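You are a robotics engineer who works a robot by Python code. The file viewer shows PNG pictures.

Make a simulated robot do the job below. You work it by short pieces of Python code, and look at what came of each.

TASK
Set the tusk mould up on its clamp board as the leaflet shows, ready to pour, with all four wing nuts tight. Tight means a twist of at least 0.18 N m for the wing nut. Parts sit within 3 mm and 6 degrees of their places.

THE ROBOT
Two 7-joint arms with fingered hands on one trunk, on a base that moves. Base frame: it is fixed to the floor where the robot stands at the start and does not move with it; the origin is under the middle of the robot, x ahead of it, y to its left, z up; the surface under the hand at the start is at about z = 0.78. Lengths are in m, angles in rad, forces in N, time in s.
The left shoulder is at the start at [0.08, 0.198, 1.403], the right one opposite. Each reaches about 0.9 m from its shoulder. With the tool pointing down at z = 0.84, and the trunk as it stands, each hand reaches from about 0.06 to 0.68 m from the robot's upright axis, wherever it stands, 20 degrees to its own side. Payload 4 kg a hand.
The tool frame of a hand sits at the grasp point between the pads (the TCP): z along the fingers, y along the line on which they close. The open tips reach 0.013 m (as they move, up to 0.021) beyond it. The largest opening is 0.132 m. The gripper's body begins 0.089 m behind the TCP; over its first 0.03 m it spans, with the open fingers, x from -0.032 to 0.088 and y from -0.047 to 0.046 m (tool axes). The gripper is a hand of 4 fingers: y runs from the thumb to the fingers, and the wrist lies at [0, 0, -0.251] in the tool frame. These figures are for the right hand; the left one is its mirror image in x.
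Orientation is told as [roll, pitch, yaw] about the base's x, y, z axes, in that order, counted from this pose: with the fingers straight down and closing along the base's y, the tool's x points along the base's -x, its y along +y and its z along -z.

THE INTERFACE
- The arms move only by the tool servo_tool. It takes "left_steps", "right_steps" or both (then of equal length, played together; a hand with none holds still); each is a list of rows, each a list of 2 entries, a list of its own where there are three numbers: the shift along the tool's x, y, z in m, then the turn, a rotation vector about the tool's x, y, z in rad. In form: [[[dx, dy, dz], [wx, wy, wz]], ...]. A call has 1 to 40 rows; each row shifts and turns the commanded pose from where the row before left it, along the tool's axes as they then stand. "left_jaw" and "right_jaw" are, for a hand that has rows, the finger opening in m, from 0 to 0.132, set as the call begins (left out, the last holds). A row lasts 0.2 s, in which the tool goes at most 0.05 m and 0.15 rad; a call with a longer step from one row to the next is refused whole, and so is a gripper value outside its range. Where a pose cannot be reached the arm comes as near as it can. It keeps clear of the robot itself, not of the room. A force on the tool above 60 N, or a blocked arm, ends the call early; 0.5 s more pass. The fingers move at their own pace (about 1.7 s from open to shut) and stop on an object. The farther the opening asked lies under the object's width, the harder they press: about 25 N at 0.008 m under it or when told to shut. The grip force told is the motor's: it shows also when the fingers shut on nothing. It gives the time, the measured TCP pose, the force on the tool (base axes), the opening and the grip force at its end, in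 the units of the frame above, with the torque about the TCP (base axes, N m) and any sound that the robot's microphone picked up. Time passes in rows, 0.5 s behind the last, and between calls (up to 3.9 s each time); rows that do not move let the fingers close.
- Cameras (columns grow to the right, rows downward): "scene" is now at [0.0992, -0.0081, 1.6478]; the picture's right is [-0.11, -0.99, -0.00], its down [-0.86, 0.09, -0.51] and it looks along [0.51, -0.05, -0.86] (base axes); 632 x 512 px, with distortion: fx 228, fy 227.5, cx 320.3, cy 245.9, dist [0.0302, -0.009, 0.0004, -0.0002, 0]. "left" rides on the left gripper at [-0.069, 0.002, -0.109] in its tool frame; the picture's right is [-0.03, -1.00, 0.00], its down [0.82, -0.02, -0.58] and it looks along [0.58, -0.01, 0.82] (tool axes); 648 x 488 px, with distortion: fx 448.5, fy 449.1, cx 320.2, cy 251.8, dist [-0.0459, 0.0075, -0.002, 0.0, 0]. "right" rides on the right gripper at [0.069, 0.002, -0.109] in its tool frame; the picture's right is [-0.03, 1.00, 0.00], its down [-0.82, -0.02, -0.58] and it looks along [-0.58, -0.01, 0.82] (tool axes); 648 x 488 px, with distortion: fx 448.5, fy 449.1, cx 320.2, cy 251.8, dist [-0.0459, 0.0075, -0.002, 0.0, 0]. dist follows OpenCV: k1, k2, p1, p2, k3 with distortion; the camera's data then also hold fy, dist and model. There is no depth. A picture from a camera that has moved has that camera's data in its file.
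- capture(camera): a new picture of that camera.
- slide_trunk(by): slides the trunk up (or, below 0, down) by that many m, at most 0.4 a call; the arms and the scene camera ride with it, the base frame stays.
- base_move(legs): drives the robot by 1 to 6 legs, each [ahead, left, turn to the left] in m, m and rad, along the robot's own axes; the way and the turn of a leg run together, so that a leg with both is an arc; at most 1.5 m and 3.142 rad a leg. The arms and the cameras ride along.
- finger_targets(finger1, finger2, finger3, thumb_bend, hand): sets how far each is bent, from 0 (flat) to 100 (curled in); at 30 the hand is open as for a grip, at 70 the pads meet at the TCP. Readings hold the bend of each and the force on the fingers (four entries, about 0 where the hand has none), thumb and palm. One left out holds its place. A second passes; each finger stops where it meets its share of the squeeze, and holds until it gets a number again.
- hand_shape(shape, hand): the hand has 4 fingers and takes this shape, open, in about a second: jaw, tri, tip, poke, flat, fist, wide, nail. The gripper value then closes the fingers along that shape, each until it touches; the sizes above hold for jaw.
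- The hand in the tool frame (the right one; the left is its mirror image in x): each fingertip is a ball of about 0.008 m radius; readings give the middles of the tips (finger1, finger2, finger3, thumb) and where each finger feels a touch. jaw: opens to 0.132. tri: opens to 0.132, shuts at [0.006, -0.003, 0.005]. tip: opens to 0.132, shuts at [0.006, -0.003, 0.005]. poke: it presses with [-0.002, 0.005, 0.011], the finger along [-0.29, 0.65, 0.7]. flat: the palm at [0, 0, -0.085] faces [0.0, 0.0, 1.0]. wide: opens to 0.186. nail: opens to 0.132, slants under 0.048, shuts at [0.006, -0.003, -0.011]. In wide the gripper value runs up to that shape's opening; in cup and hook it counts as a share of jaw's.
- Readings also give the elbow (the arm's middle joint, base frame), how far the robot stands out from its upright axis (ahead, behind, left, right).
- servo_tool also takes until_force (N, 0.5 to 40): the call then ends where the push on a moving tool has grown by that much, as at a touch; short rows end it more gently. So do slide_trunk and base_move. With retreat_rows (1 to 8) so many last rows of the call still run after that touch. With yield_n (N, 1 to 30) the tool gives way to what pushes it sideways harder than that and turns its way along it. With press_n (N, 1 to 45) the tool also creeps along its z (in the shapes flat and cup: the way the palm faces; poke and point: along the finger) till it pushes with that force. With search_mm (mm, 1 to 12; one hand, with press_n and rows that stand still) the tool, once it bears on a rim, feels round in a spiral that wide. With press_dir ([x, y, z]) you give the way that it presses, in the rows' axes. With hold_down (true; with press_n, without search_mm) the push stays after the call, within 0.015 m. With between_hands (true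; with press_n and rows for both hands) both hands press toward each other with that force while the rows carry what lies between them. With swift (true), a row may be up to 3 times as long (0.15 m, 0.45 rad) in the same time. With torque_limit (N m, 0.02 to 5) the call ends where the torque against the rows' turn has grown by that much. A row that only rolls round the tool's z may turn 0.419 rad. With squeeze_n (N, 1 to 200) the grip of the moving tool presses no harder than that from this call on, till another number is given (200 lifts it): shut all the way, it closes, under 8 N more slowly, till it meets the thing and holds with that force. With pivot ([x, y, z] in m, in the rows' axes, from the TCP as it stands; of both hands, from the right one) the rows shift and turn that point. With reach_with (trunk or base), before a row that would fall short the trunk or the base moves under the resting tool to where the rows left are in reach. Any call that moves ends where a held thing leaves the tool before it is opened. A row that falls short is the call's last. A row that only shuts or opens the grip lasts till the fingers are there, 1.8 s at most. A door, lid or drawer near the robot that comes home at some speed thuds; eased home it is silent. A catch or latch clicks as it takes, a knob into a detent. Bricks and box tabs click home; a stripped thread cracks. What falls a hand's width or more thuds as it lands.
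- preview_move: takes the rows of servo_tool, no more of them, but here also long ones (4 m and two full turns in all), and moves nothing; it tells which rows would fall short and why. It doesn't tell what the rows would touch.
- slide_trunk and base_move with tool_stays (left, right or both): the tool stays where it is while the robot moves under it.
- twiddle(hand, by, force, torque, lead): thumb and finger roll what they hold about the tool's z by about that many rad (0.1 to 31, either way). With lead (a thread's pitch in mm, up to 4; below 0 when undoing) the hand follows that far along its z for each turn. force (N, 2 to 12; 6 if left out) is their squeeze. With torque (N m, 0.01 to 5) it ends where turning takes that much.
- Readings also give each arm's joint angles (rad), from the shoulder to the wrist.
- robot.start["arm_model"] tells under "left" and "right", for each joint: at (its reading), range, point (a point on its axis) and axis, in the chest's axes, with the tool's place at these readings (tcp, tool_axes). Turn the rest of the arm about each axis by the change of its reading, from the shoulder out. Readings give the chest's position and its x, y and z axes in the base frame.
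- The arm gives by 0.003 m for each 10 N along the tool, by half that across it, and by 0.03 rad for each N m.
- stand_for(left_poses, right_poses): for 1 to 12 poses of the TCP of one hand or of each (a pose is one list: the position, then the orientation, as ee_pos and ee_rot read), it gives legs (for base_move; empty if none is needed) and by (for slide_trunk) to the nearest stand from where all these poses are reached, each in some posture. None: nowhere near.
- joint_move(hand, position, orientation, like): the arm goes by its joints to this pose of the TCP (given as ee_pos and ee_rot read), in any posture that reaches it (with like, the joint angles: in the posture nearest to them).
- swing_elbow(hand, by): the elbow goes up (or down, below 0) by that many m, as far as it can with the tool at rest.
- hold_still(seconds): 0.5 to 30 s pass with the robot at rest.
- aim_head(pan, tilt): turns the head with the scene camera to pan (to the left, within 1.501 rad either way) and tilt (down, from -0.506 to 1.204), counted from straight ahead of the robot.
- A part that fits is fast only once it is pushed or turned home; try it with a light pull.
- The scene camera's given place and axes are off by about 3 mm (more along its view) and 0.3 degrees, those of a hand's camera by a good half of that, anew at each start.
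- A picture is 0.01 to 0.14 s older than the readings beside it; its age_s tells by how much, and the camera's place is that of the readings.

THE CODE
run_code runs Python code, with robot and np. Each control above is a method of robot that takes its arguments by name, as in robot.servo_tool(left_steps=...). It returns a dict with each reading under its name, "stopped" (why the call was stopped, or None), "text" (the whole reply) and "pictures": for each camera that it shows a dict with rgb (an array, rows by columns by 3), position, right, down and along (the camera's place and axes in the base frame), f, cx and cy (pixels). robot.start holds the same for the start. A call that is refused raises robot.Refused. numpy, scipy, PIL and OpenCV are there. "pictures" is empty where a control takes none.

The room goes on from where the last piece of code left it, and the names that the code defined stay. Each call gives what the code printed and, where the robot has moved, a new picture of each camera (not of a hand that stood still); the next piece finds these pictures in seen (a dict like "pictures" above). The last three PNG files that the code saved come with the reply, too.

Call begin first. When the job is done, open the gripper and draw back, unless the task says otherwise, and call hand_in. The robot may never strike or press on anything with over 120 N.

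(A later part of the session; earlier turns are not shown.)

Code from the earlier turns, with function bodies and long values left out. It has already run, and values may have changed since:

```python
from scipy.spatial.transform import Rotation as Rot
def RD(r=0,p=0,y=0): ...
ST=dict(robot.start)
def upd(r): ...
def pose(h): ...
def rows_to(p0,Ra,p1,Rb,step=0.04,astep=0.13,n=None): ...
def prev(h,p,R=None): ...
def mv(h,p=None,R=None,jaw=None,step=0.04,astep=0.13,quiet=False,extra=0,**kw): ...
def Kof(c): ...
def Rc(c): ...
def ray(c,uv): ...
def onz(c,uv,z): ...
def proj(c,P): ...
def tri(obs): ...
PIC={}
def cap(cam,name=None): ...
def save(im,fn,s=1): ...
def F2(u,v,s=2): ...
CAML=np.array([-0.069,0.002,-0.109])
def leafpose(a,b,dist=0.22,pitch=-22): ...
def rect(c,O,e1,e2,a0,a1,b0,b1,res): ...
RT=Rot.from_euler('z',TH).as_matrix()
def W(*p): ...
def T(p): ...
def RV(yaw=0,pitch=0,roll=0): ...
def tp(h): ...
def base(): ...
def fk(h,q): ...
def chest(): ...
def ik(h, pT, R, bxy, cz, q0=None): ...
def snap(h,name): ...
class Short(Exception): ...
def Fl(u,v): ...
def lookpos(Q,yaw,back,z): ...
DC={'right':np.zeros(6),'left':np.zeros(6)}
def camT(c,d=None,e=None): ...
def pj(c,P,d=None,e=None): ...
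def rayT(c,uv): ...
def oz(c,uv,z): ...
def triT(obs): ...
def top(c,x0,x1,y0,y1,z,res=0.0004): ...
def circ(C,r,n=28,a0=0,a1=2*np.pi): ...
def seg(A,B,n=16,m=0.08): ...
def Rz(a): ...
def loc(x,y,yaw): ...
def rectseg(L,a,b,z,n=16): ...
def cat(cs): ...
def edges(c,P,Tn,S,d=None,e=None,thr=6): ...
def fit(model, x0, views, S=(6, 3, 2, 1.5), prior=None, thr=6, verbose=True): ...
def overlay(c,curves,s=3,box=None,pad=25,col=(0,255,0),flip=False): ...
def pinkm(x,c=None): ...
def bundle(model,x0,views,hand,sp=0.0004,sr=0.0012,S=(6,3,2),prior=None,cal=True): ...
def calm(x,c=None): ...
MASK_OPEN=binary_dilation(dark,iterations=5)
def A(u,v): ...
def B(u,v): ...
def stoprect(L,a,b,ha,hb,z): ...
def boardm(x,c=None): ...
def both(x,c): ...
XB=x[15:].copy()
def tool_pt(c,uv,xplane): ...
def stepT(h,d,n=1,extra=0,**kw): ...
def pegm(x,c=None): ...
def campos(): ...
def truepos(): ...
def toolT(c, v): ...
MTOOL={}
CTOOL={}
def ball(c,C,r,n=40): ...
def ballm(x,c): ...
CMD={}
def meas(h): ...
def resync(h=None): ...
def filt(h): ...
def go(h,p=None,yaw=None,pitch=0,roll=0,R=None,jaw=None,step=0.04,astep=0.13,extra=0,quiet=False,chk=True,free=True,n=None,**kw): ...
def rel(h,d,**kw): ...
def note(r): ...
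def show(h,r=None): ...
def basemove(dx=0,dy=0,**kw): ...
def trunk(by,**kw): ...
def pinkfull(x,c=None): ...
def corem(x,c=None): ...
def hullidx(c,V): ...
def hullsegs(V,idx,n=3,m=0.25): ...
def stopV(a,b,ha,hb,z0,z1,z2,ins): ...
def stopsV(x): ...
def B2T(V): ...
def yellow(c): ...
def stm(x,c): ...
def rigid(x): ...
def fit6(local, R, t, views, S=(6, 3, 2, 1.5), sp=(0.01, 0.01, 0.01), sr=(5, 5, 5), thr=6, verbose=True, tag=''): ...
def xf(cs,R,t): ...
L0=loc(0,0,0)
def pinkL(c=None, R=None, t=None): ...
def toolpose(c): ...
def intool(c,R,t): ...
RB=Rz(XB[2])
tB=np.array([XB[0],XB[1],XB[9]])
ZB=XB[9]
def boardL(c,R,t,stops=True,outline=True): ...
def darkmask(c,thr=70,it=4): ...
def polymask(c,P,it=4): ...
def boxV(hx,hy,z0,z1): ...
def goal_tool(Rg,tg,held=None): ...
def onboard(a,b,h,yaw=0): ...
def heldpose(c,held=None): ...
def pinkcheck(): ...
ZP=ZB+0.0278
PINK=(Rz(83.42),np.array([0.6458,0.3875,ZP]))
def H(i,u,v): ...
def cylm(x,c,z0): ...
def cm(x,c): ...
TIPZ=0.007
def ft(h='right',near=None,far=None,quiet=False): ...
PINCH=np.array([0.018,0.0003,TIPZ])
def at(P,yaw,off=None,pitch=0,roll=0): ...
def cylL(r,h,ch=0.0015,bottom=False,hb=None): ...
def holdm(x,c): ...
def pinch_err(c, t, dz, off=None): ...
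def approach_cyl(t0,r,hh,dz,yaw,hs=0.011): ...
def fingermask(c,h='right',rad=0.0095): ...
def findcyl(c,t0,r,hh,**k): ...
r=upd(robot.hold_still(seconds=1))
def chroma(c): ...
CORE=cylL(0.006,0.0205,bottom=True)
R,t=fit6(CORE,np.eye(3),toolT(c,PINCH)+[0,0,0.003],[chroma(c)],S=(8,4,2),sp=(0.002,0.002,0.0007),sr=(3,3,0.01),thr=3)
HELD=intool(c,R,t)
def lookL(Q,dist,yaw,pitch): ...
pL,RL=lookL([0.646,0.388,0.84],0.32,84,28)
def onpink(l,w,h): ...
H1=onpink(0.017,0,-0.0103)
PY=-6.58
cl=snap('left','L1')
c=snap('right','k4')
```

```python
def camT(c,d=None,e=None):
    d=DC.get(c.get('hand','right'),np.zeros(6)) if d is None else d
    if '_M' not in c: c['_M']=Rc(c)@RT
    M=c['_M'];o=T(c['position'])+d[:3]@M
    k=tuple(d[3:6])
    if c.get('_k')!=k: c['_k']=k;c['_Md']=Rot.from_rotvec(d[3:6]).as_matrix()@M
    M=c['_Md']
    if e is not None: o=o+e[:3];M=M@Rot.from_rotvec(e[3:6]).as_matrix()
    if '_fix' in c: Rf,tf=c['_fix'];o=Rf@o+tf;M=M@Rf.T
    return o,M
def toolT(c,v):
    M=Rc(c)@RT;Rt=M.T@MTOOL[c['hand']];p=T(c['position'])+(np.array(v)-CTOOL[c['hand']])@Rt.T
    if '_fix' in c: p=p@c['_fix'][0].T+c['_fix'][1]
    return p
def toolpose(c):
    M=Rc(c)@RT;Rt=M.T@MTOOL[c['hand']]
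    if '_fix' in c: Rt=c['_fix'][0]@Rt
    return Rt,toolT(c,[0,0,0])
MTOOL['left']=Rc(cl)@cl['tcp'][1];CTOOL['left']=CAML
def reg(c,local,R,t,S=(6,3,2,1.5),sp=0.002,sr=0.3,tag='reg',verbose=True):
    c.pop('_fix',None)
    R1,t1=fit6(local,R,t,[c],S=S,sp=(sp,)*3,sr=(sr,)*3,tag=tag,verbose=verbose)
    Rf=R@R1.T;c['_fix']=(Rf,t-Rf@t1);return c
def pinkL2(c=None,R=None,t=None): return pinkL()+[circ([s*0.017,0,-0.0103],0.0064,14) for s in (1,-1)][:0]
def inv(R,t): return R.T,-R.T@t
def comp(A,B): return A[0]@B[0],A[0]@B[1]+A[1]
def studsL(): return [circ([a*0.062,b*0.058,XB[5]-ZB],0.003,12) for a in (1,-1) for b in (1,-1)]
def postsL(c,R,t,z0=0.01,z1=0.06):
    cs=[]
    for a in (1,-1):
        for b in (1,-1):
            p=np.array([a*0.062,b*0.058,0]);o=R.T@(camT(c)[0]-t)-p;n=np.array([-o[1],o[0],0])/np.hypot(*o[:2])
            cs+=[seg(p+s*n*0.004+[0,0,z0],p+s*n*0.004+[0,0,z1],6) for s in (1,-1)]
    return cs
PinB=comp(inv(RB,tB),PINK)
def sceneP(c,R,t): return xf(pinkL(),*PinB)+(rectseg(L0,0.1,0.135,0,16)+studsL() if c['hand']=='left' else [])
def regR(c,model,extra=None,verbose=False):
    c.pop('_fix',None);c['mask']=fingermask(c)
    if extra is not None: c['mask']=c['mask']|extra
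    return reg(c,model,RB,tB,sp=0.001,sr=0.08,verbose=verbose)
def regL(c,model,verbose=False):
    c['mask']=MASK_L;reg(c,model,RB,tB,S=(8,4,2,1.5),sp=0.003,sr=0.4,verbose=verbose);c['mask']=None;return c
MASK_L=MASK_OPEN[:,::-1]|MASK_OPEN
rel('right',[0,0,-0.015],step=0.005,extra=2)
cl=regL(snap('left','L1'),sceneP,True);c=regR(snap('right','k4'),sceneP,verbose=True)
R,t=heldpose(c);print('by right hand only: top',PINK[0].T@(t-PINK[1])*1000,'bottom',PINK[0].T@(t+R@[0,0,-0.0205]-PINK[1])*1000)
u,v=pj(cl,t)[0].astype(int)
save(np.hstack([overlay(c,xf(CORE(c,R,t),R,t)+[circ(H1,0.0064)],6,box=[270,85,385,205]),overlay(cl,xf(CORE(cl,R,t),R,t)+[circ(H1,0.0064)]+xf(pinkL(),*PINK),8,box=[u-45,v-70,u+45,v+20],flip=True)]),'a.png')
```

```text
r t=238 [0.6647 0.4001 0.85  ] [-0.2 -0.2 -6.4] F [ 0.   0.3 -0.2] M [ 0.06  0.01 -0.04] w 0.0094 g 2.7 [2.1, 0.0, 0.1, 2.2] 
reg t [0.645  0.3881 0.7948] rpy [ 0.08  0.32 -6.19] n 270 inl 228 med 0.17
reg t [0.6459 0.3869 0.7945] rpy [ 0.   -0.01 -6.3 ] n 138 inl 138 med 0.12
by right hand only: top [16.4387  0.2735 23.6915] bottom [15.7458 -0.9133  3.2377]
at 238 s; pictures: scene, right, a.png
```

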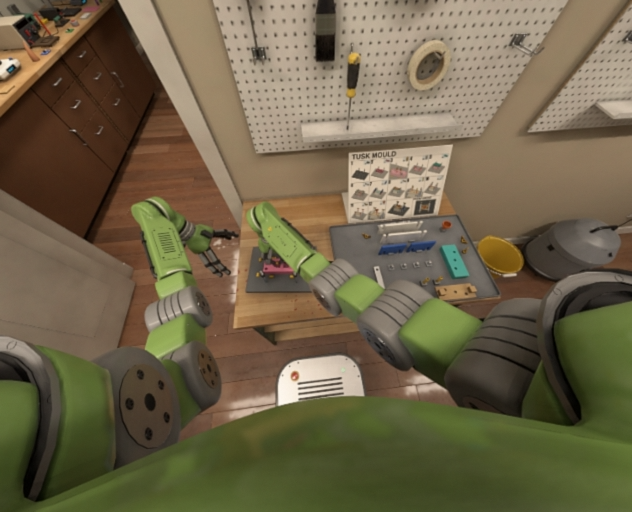

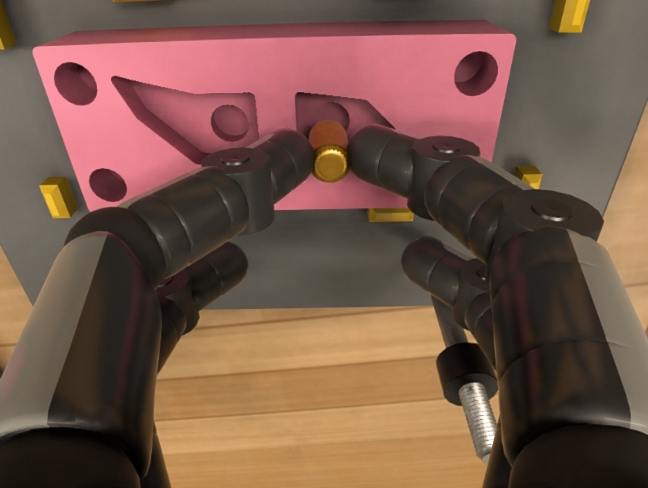

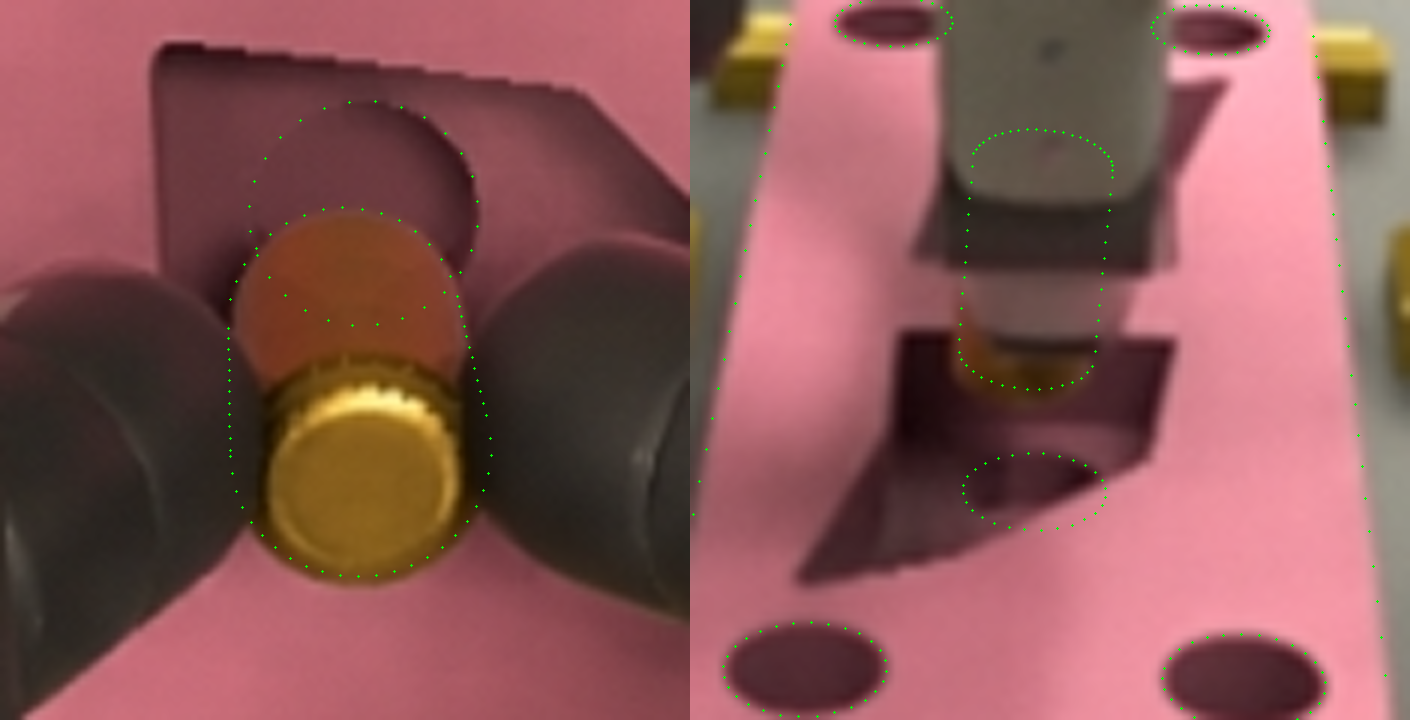

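```python
def move_part(h,c,Rp,tp_,Rg,tg,gain=1.0,**kw):
    # part is at (Rp,tp_) in picture c's registered frame; bring it to (Rg,tg)
    Rt,tt=toolpose(c);dR=Rg@Rp.T;tn=tg+dR@(tt-tp_);p,R=CMD[h]
    kw.setdefault('quiet',True);kw.setdefault('extra',2)
    return go(h,p+gain*(tn-tt),R=dR@R,**kw)
def coreview(tag,model=None,R=None,t=None,zs=0.0005):
    model=model or CORE
    cl=regL(snap('left','L1'),sceneP);c=regR(snap('right','k4'),sceneP);c['mask']=fingermask(c,rad=0.0083)
    R,t=heldpose(c)
    R,t=fit6(model,R,t,[c],S=(4,2,1.5),sp=(0.001,0.001,0.0002),sr=(1.5,1.5,0.01),thr=3,verbose=False)
    bot=t+R@[0,0,-0.0205];print(tag,'top',PINK[0].T@(t-PINK[1])*1000,'bottom',PINK[0].T@(bot-PINK[1])*1000,'axis',np.degrees(PINK[0].T@R[:,2])[:2])
    u,v=pj(cl,t)[0].astype(int)
    save(np.hstack([overlay(c,xf(model(c,R,t),R,t)+[circ(HT,0.0064)],5,box=[270,85,385,205]),overlay(cl,xf(model(cl,R,t),R,t)+[circ(HT,0.0064)],8,box=[u-40,v-60,u+40,v+15],flip=True)]),'a.png')
    return c,R,t
HT=H1
HELD=(HELD[0],HELD[1]+[-0.0006,0,0.0007])
R,t=heldpose(c);bot=t+R@[0,0,-0.0205]
ax=R[:,2];dR=Rot.from_rotvec(np.cross(ax,[0,0,1])*0.8).as_matrix()
move_part('right',c,R,bot,dR@R,H1+[0,0,0.006],step=0.003)
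c,R,t=coreview('low')
```

```text
low top [17.1175 -0.3051 15.7684] bottom [17.2115  0.3287 -4.7216] axis [-0.2627 -1.7715]
at 239 s; pictures: scene, right, a.png
```

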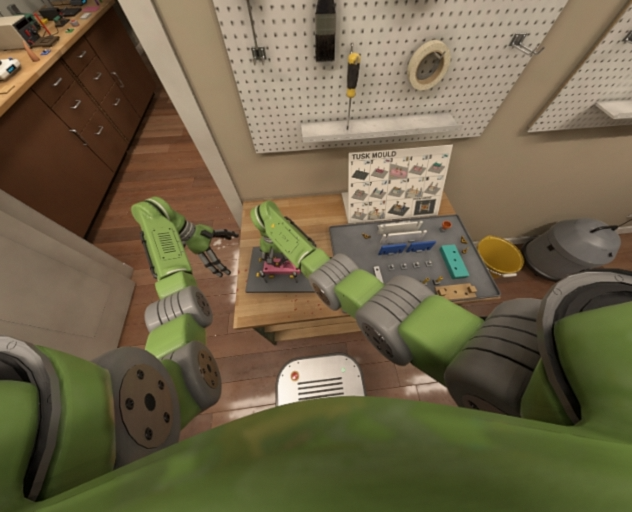

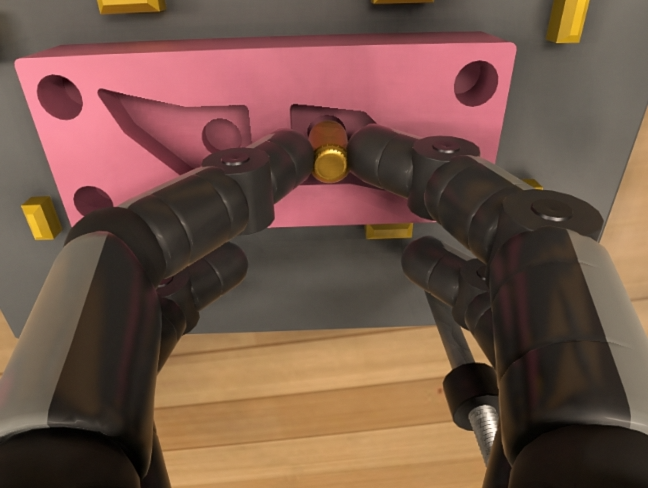

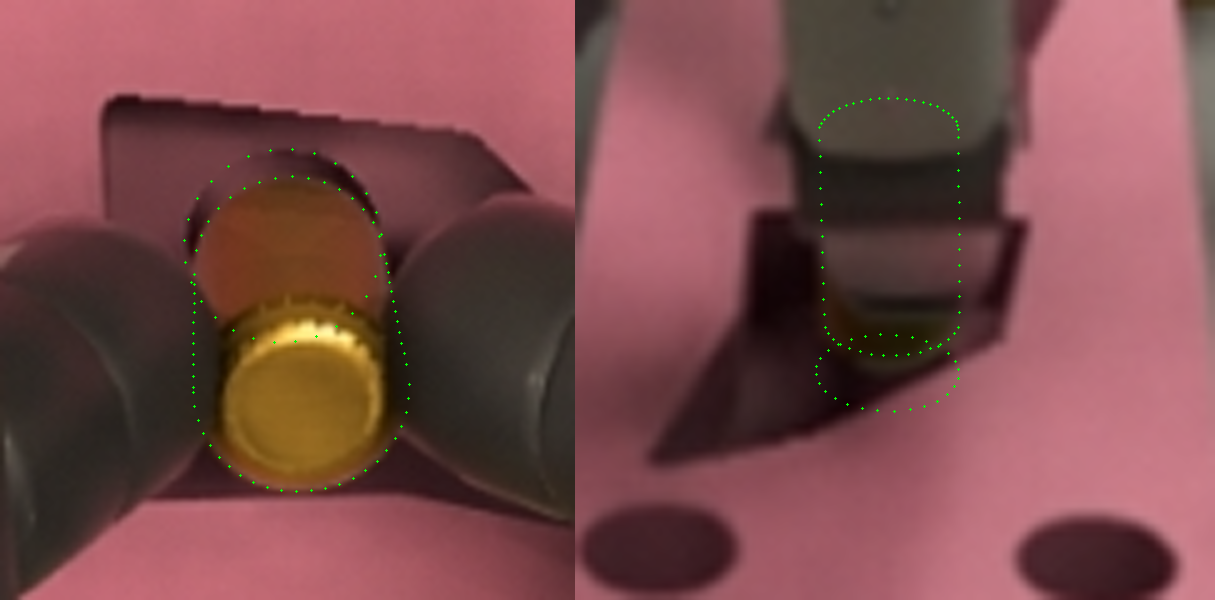

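```python
r=rel('right',[0,0,-0.008],step=0.0007,until_force=4,chk=False,free=False);print(r.get('right_touch'))
c,R,t=coreview('touch')
```

```text
r t=242 [0.666  0.4018 0.8387] [ 1.4  2.7 -6.3] F [-1.1 -0.9  1.9] M [-0.02  0.03 -0.01] w 0.0087 g 3.2 [2.2, 0.0, 0.1, 4.7] stopped in row 10 (right hand): the held thing left the tool; the commanded pose is now th
[[0.0168, 0.0064, 0.0056], None, None, [0.0159, -0.0092, 0.0117]]
touch top [17.3326 -0.9928 12.0816] bottom [16.9107  1.1132 -8.3056] axis [ 1.1791 -5.8862]
at 242 s; pictures: scene, right, a.png
```

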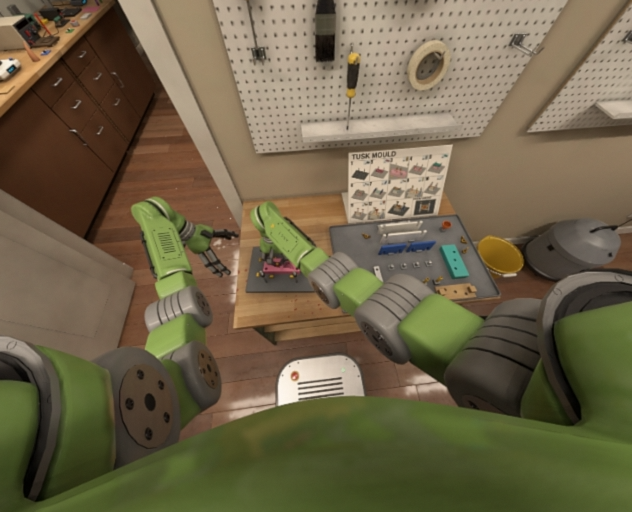

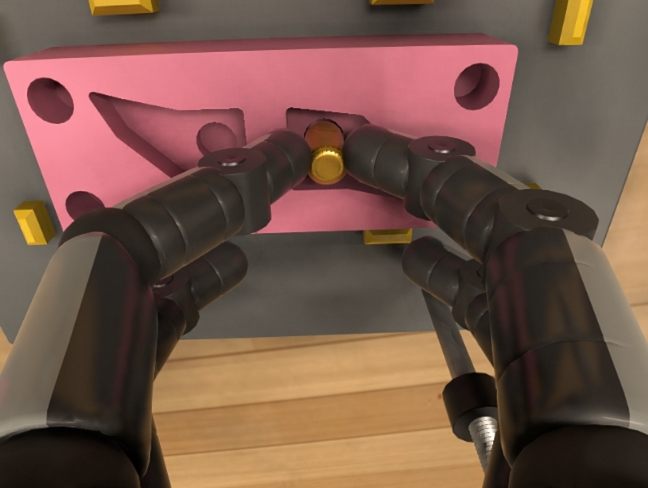

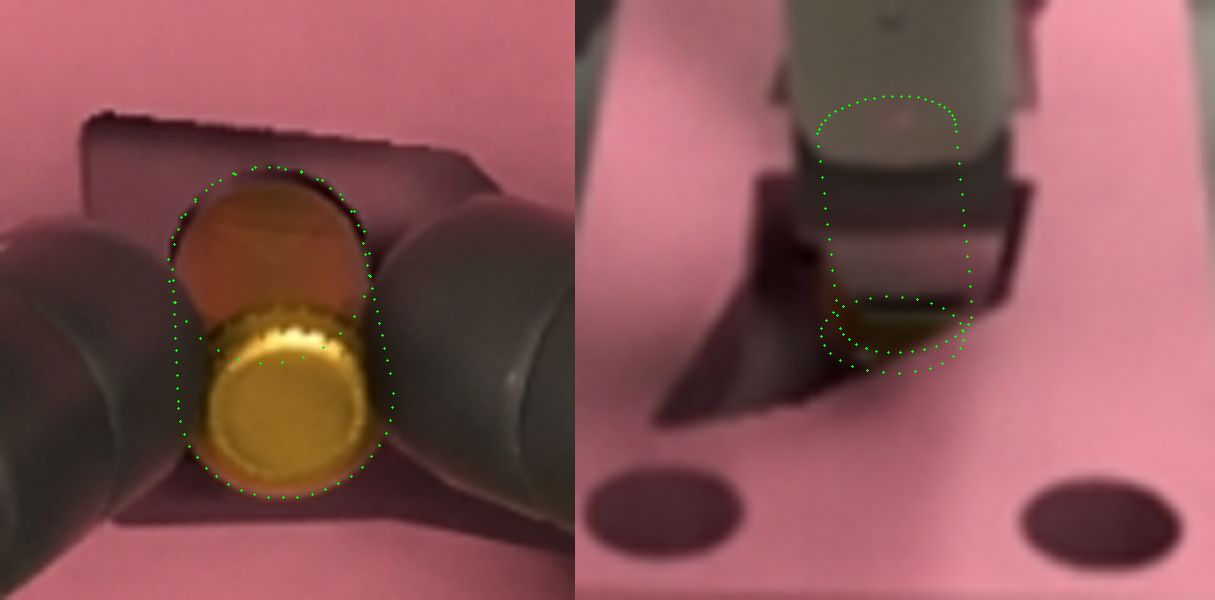

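```python
print(r['stopped'])
ft(near=66.5);ft(near=64.5)
rel('right',[0,0,0.02],step=0.004,extra=2)
c=regR(snap('right','k5'),sceneP);cl=regL(snap('left','L1'),sceneP)
t=H1+[0,0,0.0163];m=cylL(0.006,0.016)
u,v=pj(cl,t)[0].astype(int)
save(np.hstack([overlay(c,xf(m(c,np.eye(3),t),np.eye(3),t),5,box=[270,65,385,185]),overlay(cl,xf(m(cl,np.eye(3),t),np.eye(3),t),8,box=[u-40,v-45,u+40,v+30],flip=True)]),'a.png')
```

```text
stopped in row 10 (right hand): the held thing left the tool; the commanded pose is now the measured one
bend [66.0, 55.0, 55.0, 66.0] F [0.0, 0.0, 0.1, 0.1, 1.9, 0.0] tips y [0.0142, 0.0336, -0.0324, -0.0161] z [0.0048, 0.0057, 0.0053, 0.006] [None, None, None, [0.0128, -0.0178, 0.0148]]
bend [64.0, 55.0, 55.0, 64.0] F [0.0, 0.0, 0.1, 0.1, 1.1, 0.0] tips y [0.0178, 0.0336, -0.0324, -0.0213] z [0.0049, 0.0057, 0.0053, 0.0054] [None, None, None, [0.0222, -0.0232, 0.0149]]
r t=246 [0.6647 0.4016 0.8593] [ 1.5  2.5 -6.3] F [-0.2 -0.  -0.5] M [ 0.   -0.02  0.01] w 0.0215 g 0.0 [0.0, 0.1, 0.0, 0.0]
at 246 s; pictures: scene, right, a.png
```

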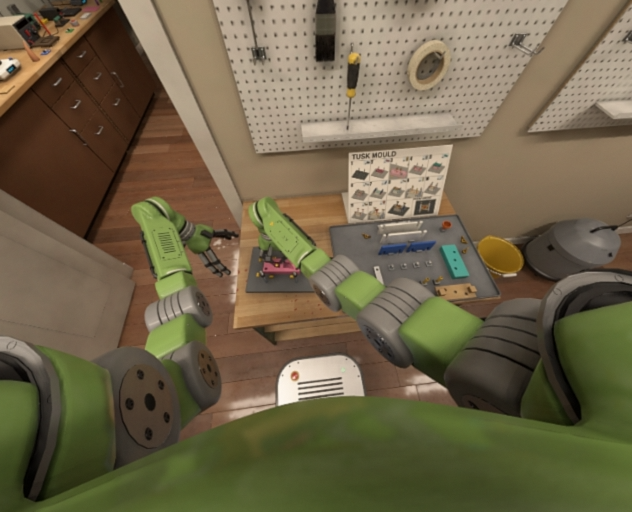

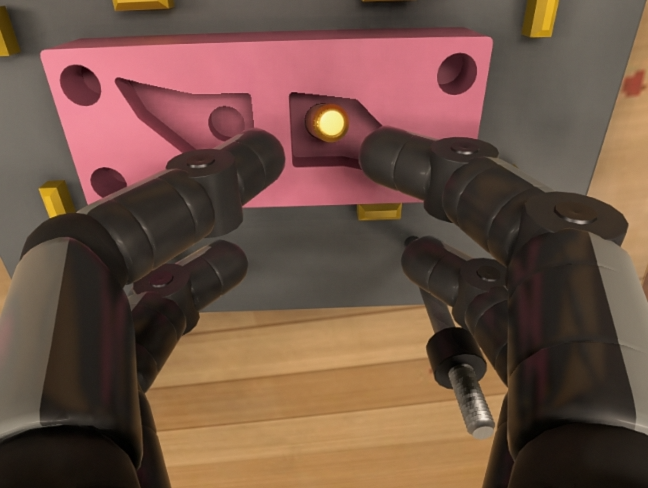

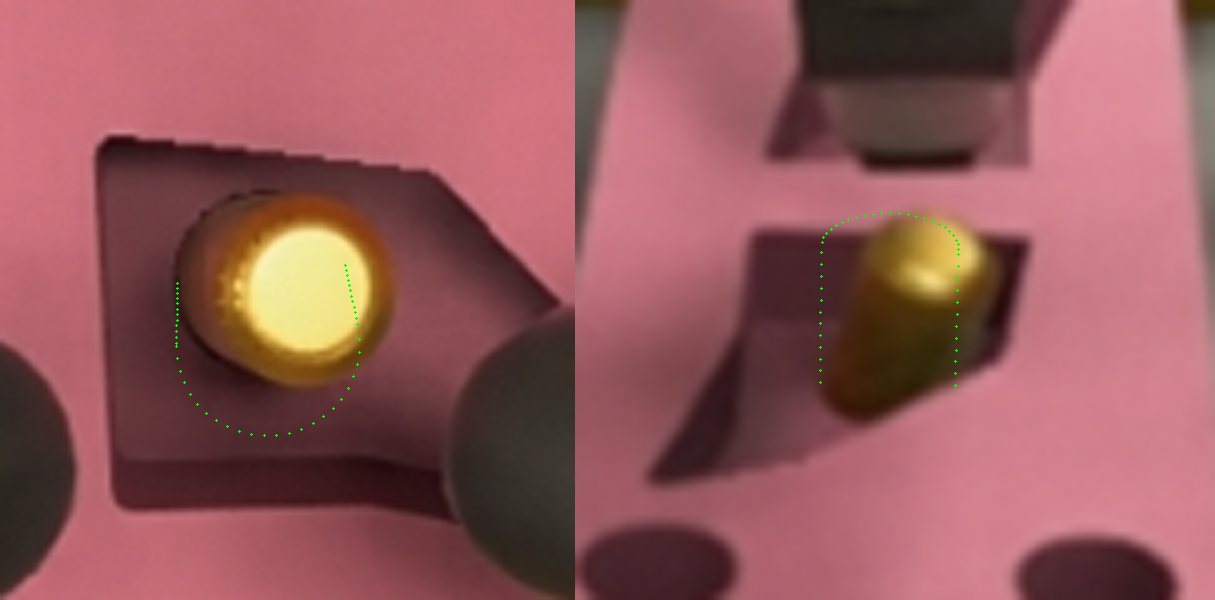

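```python
def PK(p): return PINK[0].T@(np.array(p)-PINK[1])*1000
def zoomuv(box,s,u,v,x0=0,flip=False):
    w,h=(box[2]-box[0])*s,(box[3]-box[1])*s;u-=x0
    if flip: u,v=w-1-u,h-1-v
    return (box[0]+(u+.5)/s-.5,box[1]+(v+.5)/s-.5)
P,e=triT([(c,zoomuv([270,65,385,185],5,308,289)),(cl,zoomuv([u-40,v-45,u+40,v+30],8,932,243,575,True))]);print(PK(P),e)
ax=P-(H1-[0,0,0.002]);ax/=np.linalg.norm(ax);print(np.degrees(np.arccos(ax[2])),ax)
```

```text
[19.5258  3.991   6.3018] [[-0.1, 1.0], [-0.4, -0.2]]
14.24659725226281 [-0.1915  0.1546  0.9692]
at 246 s; pictures: none, as the robot has not moved
```

```python
dl=np.r_[ax[:2],0];dl/=np.linalg.norm(dl)
upd(robot.finger_targets(hand='right',finger1=64,thumb_bend=58));print(ST['right_fingertips'])
F1=np.array([0.018,0.018,TIPZ])
HA=np.r_[H1[:2],ZP]
go('right',**at(HA+dl*0.022+[0,0,0.025],PY,off=F1),quiet=True,extra=1)
r=go('right',**at(HA+dl*0.022+[0,0,0.011],PY,off=F1),step=0.002,until_force=3,chk=False,extra=2)
ims=[]
for dd in (0.016,0.0145,0.013):
    r=go('right',**at(HA+dl*dd+[0,0,0.011],PY,off=F1),step=0.001,until_force=3,chk=False,extra=2)
    c=regR(snap('right','k5'),sceneP);print(PK(toolT(c,F1)),r.get('right_touch'))
    t=H1+[0,0,0.016];ims.append(overlay(c,xf(m(c,np.eye(3),t),np.eye(3),t),4,box=[270,115,385,235]))
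save(np.hstack(ims),'a.png')
```

```text
[[0.0182, 0.0178, 0.0049], [-0.0187, 0.0336, 0.0057], [-0.018, -0.0324, 0.0053], [0.0201, -0.0295, 0.005]]
r t=250 [0.647  0.3979 0.8391] [-0.1 -0.3 -6.9] F [ 0.6  0.1 -0.8] M [ 0.01 -0.04  0.  ] w 0.0329 g 0.2 [0.1, 0.0, 0.1, 0.0] 
r t=251 [0.6502 0.3933 0.8407] [-0.1 -0.3 -6.9] F [ 0.1 -0.7  0. ] M [ 0.01  0.01 -0.04] w 0.0329 g 0.1 [0.1, 0.0, 0.0, 0.0] 
[23.9257 13.7767 10.895 ] None
r t=252 [0.653  0.3926 0.841 ] [-0.2 -0.1 -6.4] F [0.3 1.2 0.5] M [0.   0.   0.02] w 0.0329 g 0.1 [0.1, 0.1, 0.0, 0.0] 
[24.1989 11.8121 10.9578] None
r t=253 [0.6529 0.3926 0.8414] [-0.2 -0.1 -6.4] F [-0.7  0.4 -0.7] M [ 0.03  0.03 -0.01] w 0.0329 g 0.0 [0.1, 0.0, 0.0, 0.0] 
[22.9994 11.8922 10.8195] None
at 253 s; pictures: scene, right, a.png
```

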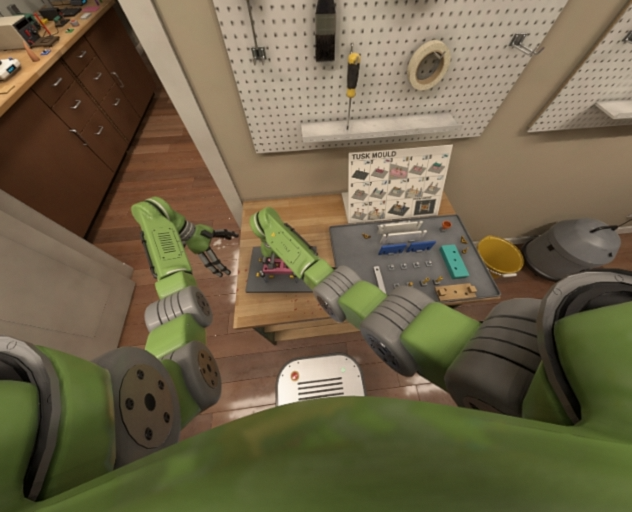

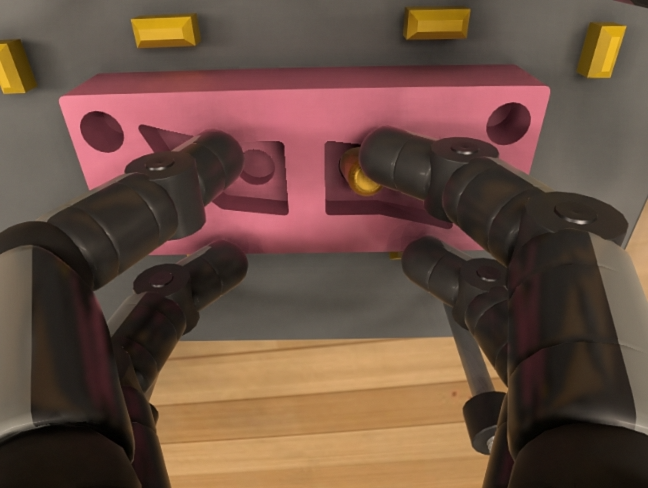

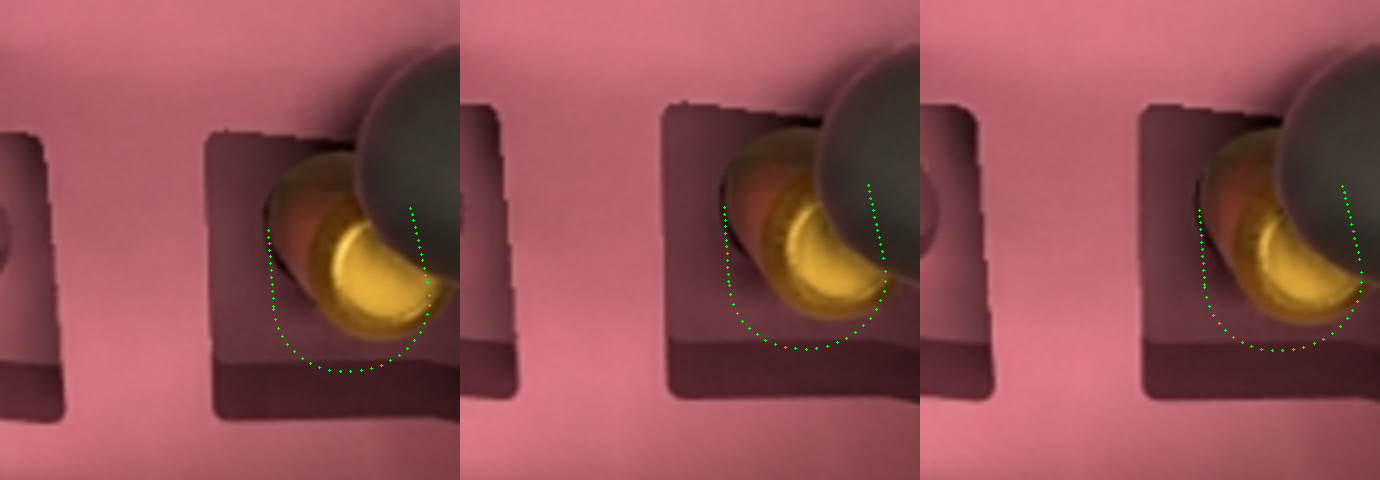

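```python
ims=[]
rel('right',np.array([0,0.0012,-0.001]),quiet=True,extra=1)
for i in range(3):
    r=rel('right',-dl*0.0012,until_force=3,chk=False,extra=2,free=False)
    c=regR(snap('right','k5'),sceneP);print(PK(toolT(c,F1)),r.get('right_touch'))
    t=H1+[0,0,0.016];ims.append(overlay(c,xf(m(c,np.eye(3),t),np.eye(3),t),4,box=[300,115,415,235]))
save(np.hstack(ims),'a.png')
```

```text
r t=255 [0.6544 0.3937 0.8396] [-0.2 -0.1 -6.4] F [0.9 0.4 0.6] M [-0.01 -0.01  0.03] w 0.0329 g 0.0 [0.1, 0.0, 0.0, 0.0] 
[23.512  10.7306 10.0057] None
r t=256 [0.6554 0.3917 0.8391] [-0.2 -0.1 -6.4] F [ 0.2  1.2 -0.7] M [0.01 0.02 0.01] w 0.0329 g 0.0 [0.0, 0.1, 0.0, 0.0] 
[22.8098  9.2172  9.9757] None
r t=256 [0.6563 0.3914 0.8389] [-0.2 -0.1 -6.4] F [-0.3  0.4 -1. ] M [ 0.    0.04 -0.01] w 0.0329 g 0.1 [0.0, 0.0, 0.0, 0.0] 
[23.1107  8.1439  9.8562] None
at 256 s; pictures: scene, right, a.png
```

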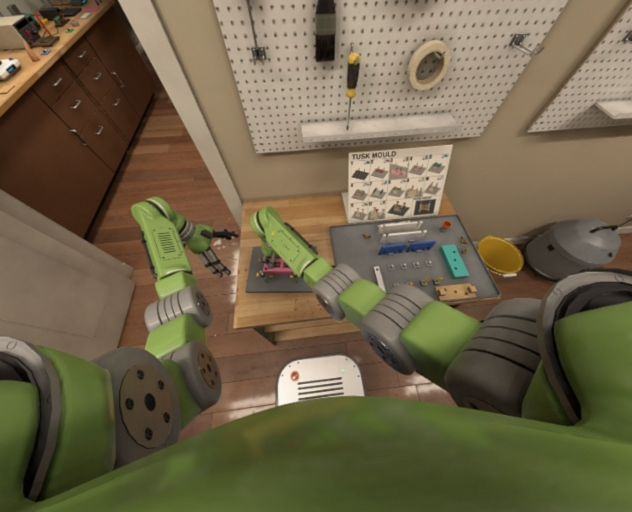

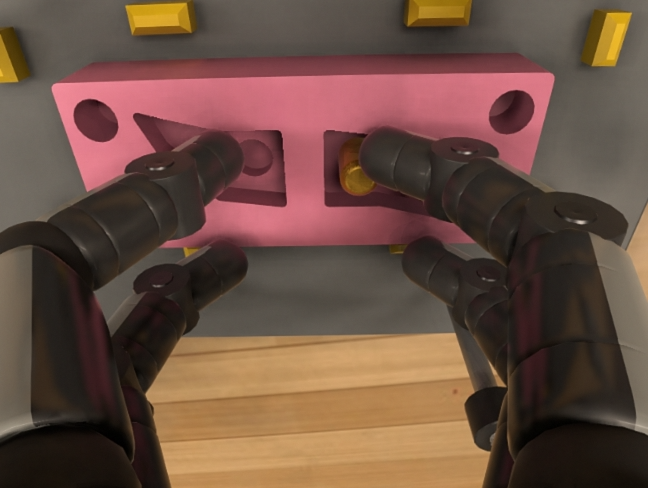

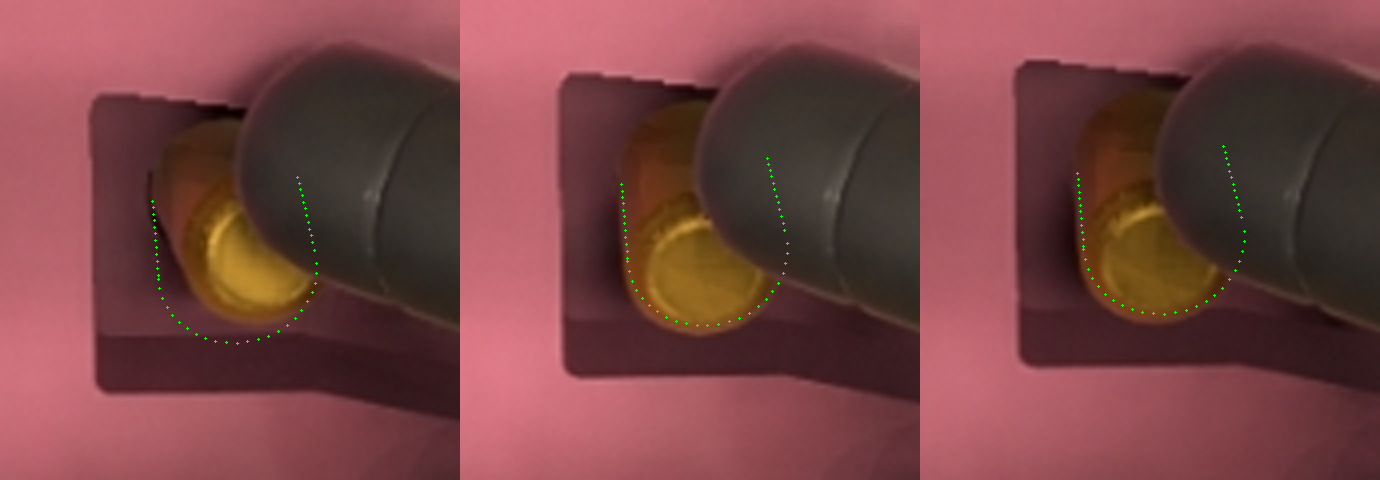

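```python
rel('right',dl*0.002+[0,0,0.004],quiet=True);rel('right',[0,0,0.04],step=0.01,quiet=True,extra=2)
c=regR(snap('right','k5'),sceneP);cl=regL(snap('left','L1'),sceneP)
def seated(c,cl,t,r=0.006,h=0.014,show_=True):
    m=cylL(r,h);R,t=fit6(m,np.eye(3),t,[c,cl],S=(4,2,1.5),sp=(0.001,0.001,0.002),sr=(1,1,0.01),thr=3,verbose=False)
    print('top',PK(t),'tilt',np.degrees(R[:2,2]))
    u,v=pj(cl,t)[0].astype(int);u2,v2=pj(c,t)[0].astype(int)
    return np.hstack([overlay(c,xf(m(c,R,t),R,t),5,box=[u2-40,max(0,v2-50),u2+40,max(0,v2-50)+80]),overlay(cl,xf(m(cl,R,t),R,t),8,box=[u-25,v-35,u+25,v+15],flip=True)])
save(seated(c,cl,H1+[0,0,0.016]),'a.png')
```

```text
top [16.734  -0.4956  6.1176] tilt [-1.7591  0.2563]
at 258 s; pictures: scene, right, a.png
```

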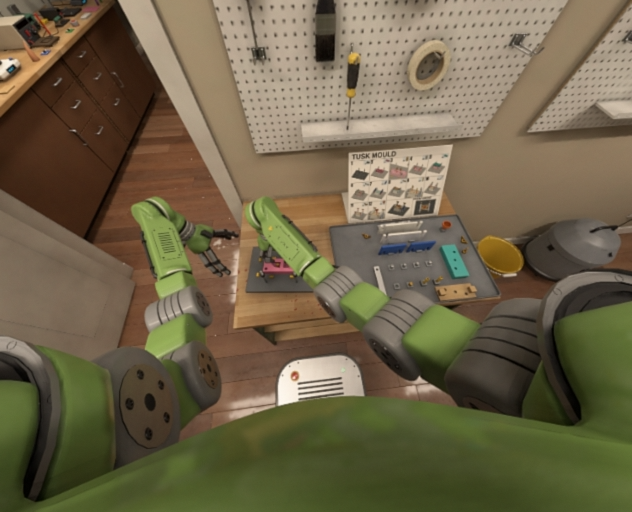

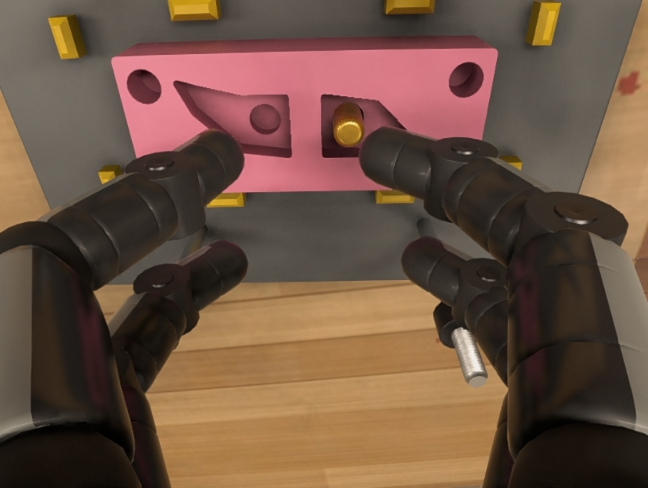

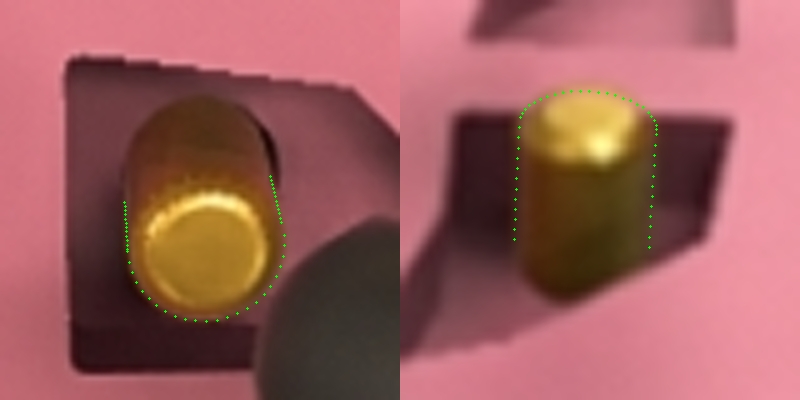

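```python
def findcyl(c,t0,r,hh,col=True):
    c['mask']=fingermask(c);cc=chroma(c) if col else c
    R,t=fit6(cylL(r,hh-0.001),np.eye(3),t0,[cc],S=(12,6,3,2),sp=(0.002,0.002,0.00002),sr=(0.01,0.01,0.01),thr=3,verbose=False)
    return t
def approach_cyl(t0,r,hh,dz,yaw,col=True):
    go('right',**at(np.array(t0)+[0,0,0.012],yaw),extra=2,quiet=True,step=0.015)
    c=snap('right','k');t=findcyl(c,t0,r,hh,col);e=pinch_err(c,t,dz);print('top',t,'err',e*1000)
    e[2]=(t0[2]-dz)-(CMD['right'][0]+CMD['right'][1]@PINCH)[2]
    rel('right',e,extra=2,quiet=True,step=0.004)
    for i in range(3):
        c=snap('right','k');t=findcyl(c,t0,r,hh,col);e=pinch_err(c,t,dz);print('top',t,'err',e*1000)
        if abs(e[:2]).max()<0.0008 and abs(e[2])<0.001 or i==2: break
        rel('right',e*[0.7,0.7,0.5],extra=2,quiet=True)
    return c,t
def travel(P,yaw,zsafe=0.94,off=None,**kw):
    p,R=CMD['right']
    if p[2]<zsafe-0.002: go('right',[p[0],p[1],zsafe],quiet=True,step=0.025)
    a=at(P,yaw,off=off);q=a['p'].copy();q[2]=max(zsafe,q[2]);go('right',q,R=a['R'],quiet=True,**kw)
    if q[2]>a['p'][2]: go('right',a['p'],R=a['R'],quiet=True,step=0.025,extra=1)
C2=np.array([0.5213,-0.0993,0.8037])
travel(C2+[0,0,0.04],90,squeeze_n=15)
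ft(near=63.5,far=60,quiet=True)
c,t=approach_cyl(C2,0.006,0.0143,0.0022,90)
save(overlay(c,xf(cylL(0.006,0.013)(c,np.eye(3),t),np.eye(3),t),4,box=[260,90,380,210]),'a.png')
```

```text
top [ 0.5213 -0.0993  0.8037] err [  1.9851  -1.1306 -12.263 ]
top [ 0.5216 -0.0984  0.8037] err [-1.4335 -0.144  -0.2273]
top [ 0.5213 -0.0987  0.8037] err [-0.0809  0.5478  0.2843]
at 268 s; pictures: scene, right, a.png
```

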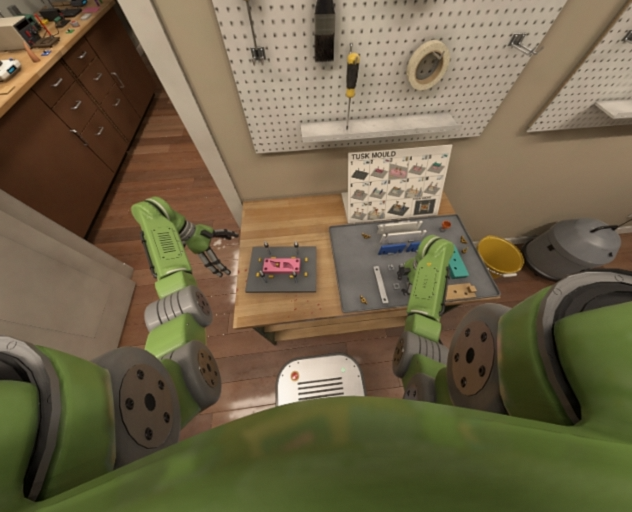

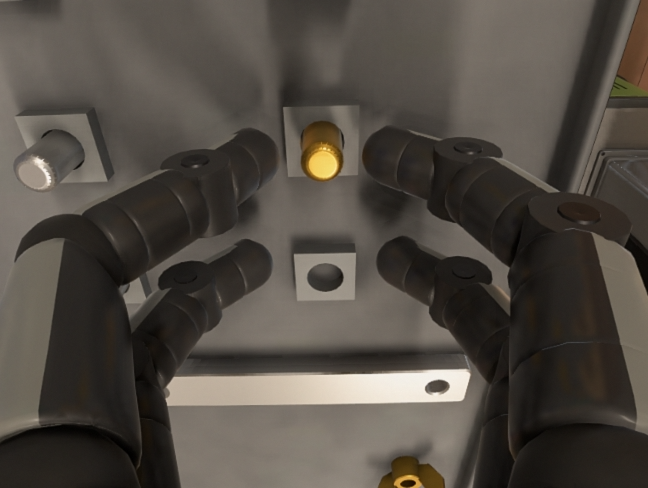

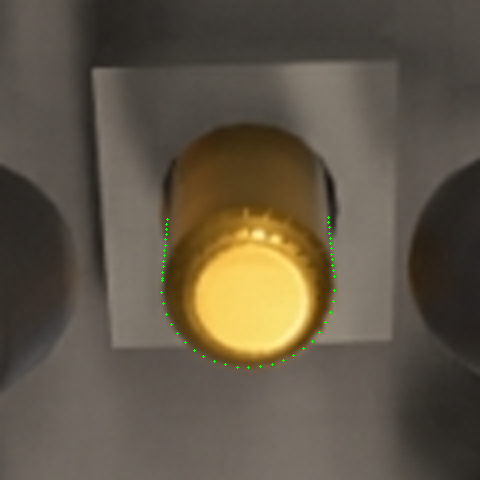

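```python
ft(near=66,quiet=True);ft(near=67.3);ft(near=68.1)
rel('right',[0,0,0.015],step=0.003,quiet=True);rel('right',[0,0,0.04],step=0.012,extra=2)
c=snap('right','k3');c['mask']=fingermask(c,rad=0.0083)
R,t=fit6(CORE,np.eye(3),toolT(c,PINCH)+[0,0,0.0022],[chroma(c)],S=(8,4,2),sp=(0.002,0.002,0.0005),sr=(3,3,0.01),thr=3);HELD=intool(c,R,t);print(HELD[1],np.degrees(HELD[0][:2,2]))
assert ST['right_finger forces'][0]>0.8
HT=H2=onpink(-0.017,0,-0.0103)
travel(H2+[0,0,0.06],PY,off=HELD[1])
go('right',**at(H2+[0,0,0.035],PY,off=HELD[1]),extra=2,step=0.008,quiet=True)
c,R,t=coreview('hover')
```

```text
bend [67.0, 60.0, 60.0, 67.0] F [0.9, 0.1, 0.1, 0.0, 0.7, 0.0] tips y [0.0128, 0.0252, -0.0241, -0.0131] z [0.006, 0.0054, 0.0053, 0.0059] [[0.0177, 0.0055, 0.0066], None, None, [0.0181, -0.0065, 0.0053]]
bend [66.0, 60.0, 60.0, 69.0] F [4.4, 0.0, 0.0, 0.0, 5.0, 0.0] tips y [0.014, 0.0252, -0.0241, -0.0097] z [0.0065, 0.0054, 0.0053, 0.005] [[0.0167, 0.0081, 0.0064], None, None, [0.0184, -0.0037, 0.0059]]
r t=273 [ 0.5237 -0.0805  0.8631] [-0.1 -0.1 89.9] F [-0.8  0.1  0.4] M [0.   0.04 0.03] w 0.0087 g 4.4 [4.3, 0.0, 0.0, 4.4] 
 t [ 0.5222 -0.0985  0.8584] rpy [2.2  0.72 0.01] n 34 inl 23 med 0.25
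[0.018  0.0011 0.0048] [ 2.1515 -0.7937]
hover top [-18.4269   0.0505  24.609 ] bottom [-18.2309  -0.8826   4.1312] axis [-0.5478  2.608 ]
at 281 s; pictures: scene, right, a.png
```

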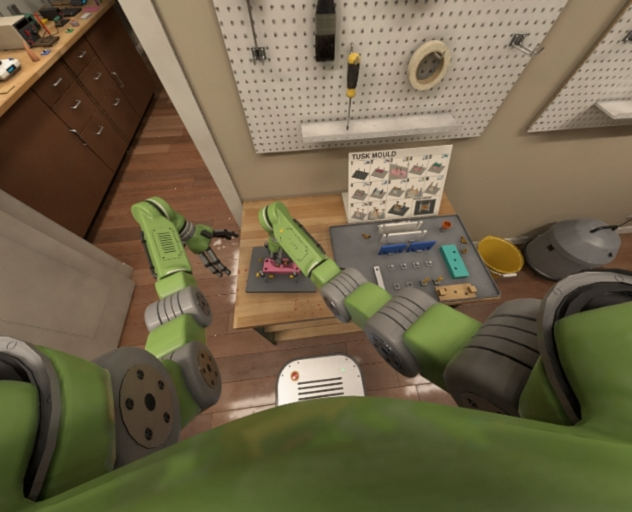

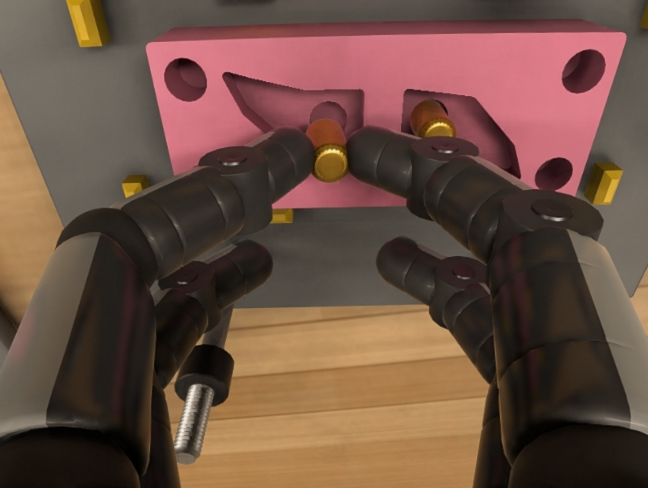

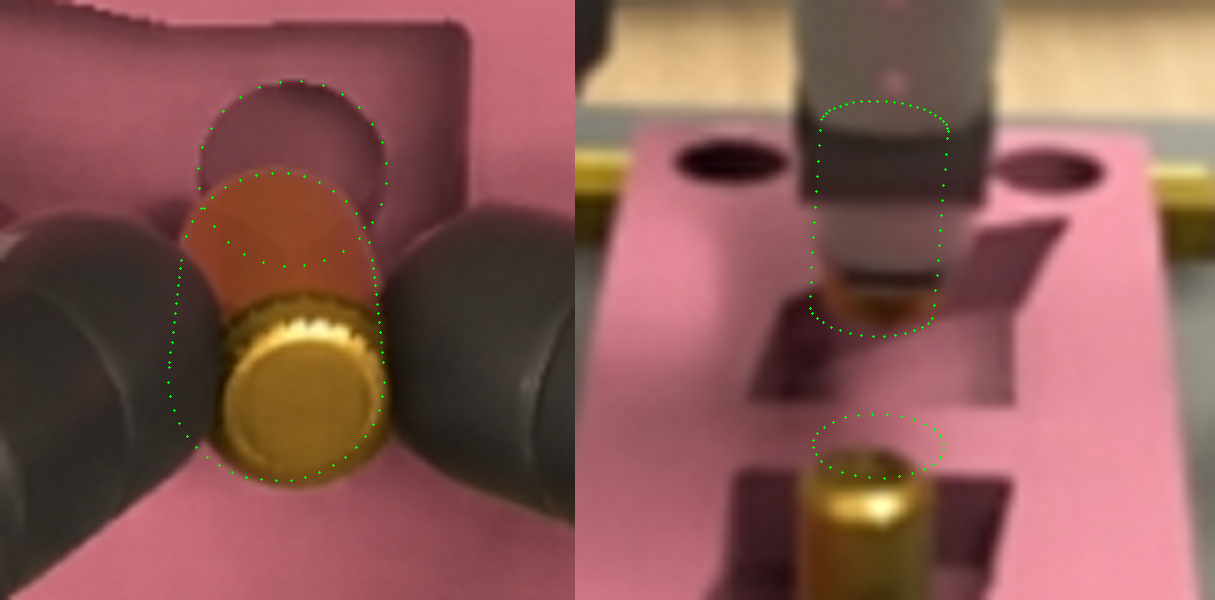

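```python
cl=PIC['L1'];c=PIC['k4'];c['mask']=fingermask(c,rad=0.0075)
def brassL(h=0.0205):
    def f(c,R,t):
        cs=cylL(0.006,h,bottom=True)(c,R,t)
        if c['hand']=='left': return [cs[3]]
        return [cs[2],cs[3],circ([0,0,0],0.0044,20)]
    return f
R,t=heldpose(c);t=t+PINK[0]@[0.0015,0,0];R=Rot.from_rotvec(PINK[0]@[0,0.05,0]).as_matrix()@R
R,t=fit6(brassL(),R,t,[c],S=(3,2,1.5),sp=(0.001,0.001,0.0003),sr=(2,2,0.01),thr=3);print(PK(t),PK(t+R@[0,0,-0.0205]))
u,v=pj(cl,t)[0].astype(int)
save(np.hstack([overlay(c,xf(brassL()(c,R,t),R,t),6,box=[290,100,370,200]),overlay(cl,xf(brassL()(cl,R,t),R,t)+xf(pinkL(),*PINK),6,box=[u-60,v-90,u+60,v+10],flip=True)]),'a.png')
```

```text
t [0.6445 0.3705 0.847 ] rpy [ -0.78  -4.14 -96.19] n 50 inl 39 med 0.18
[-17.0015  -0.6215  24.636 ] [-18.4819  -0.3535   4.1913]
at 281 s; pictures: a.png
```

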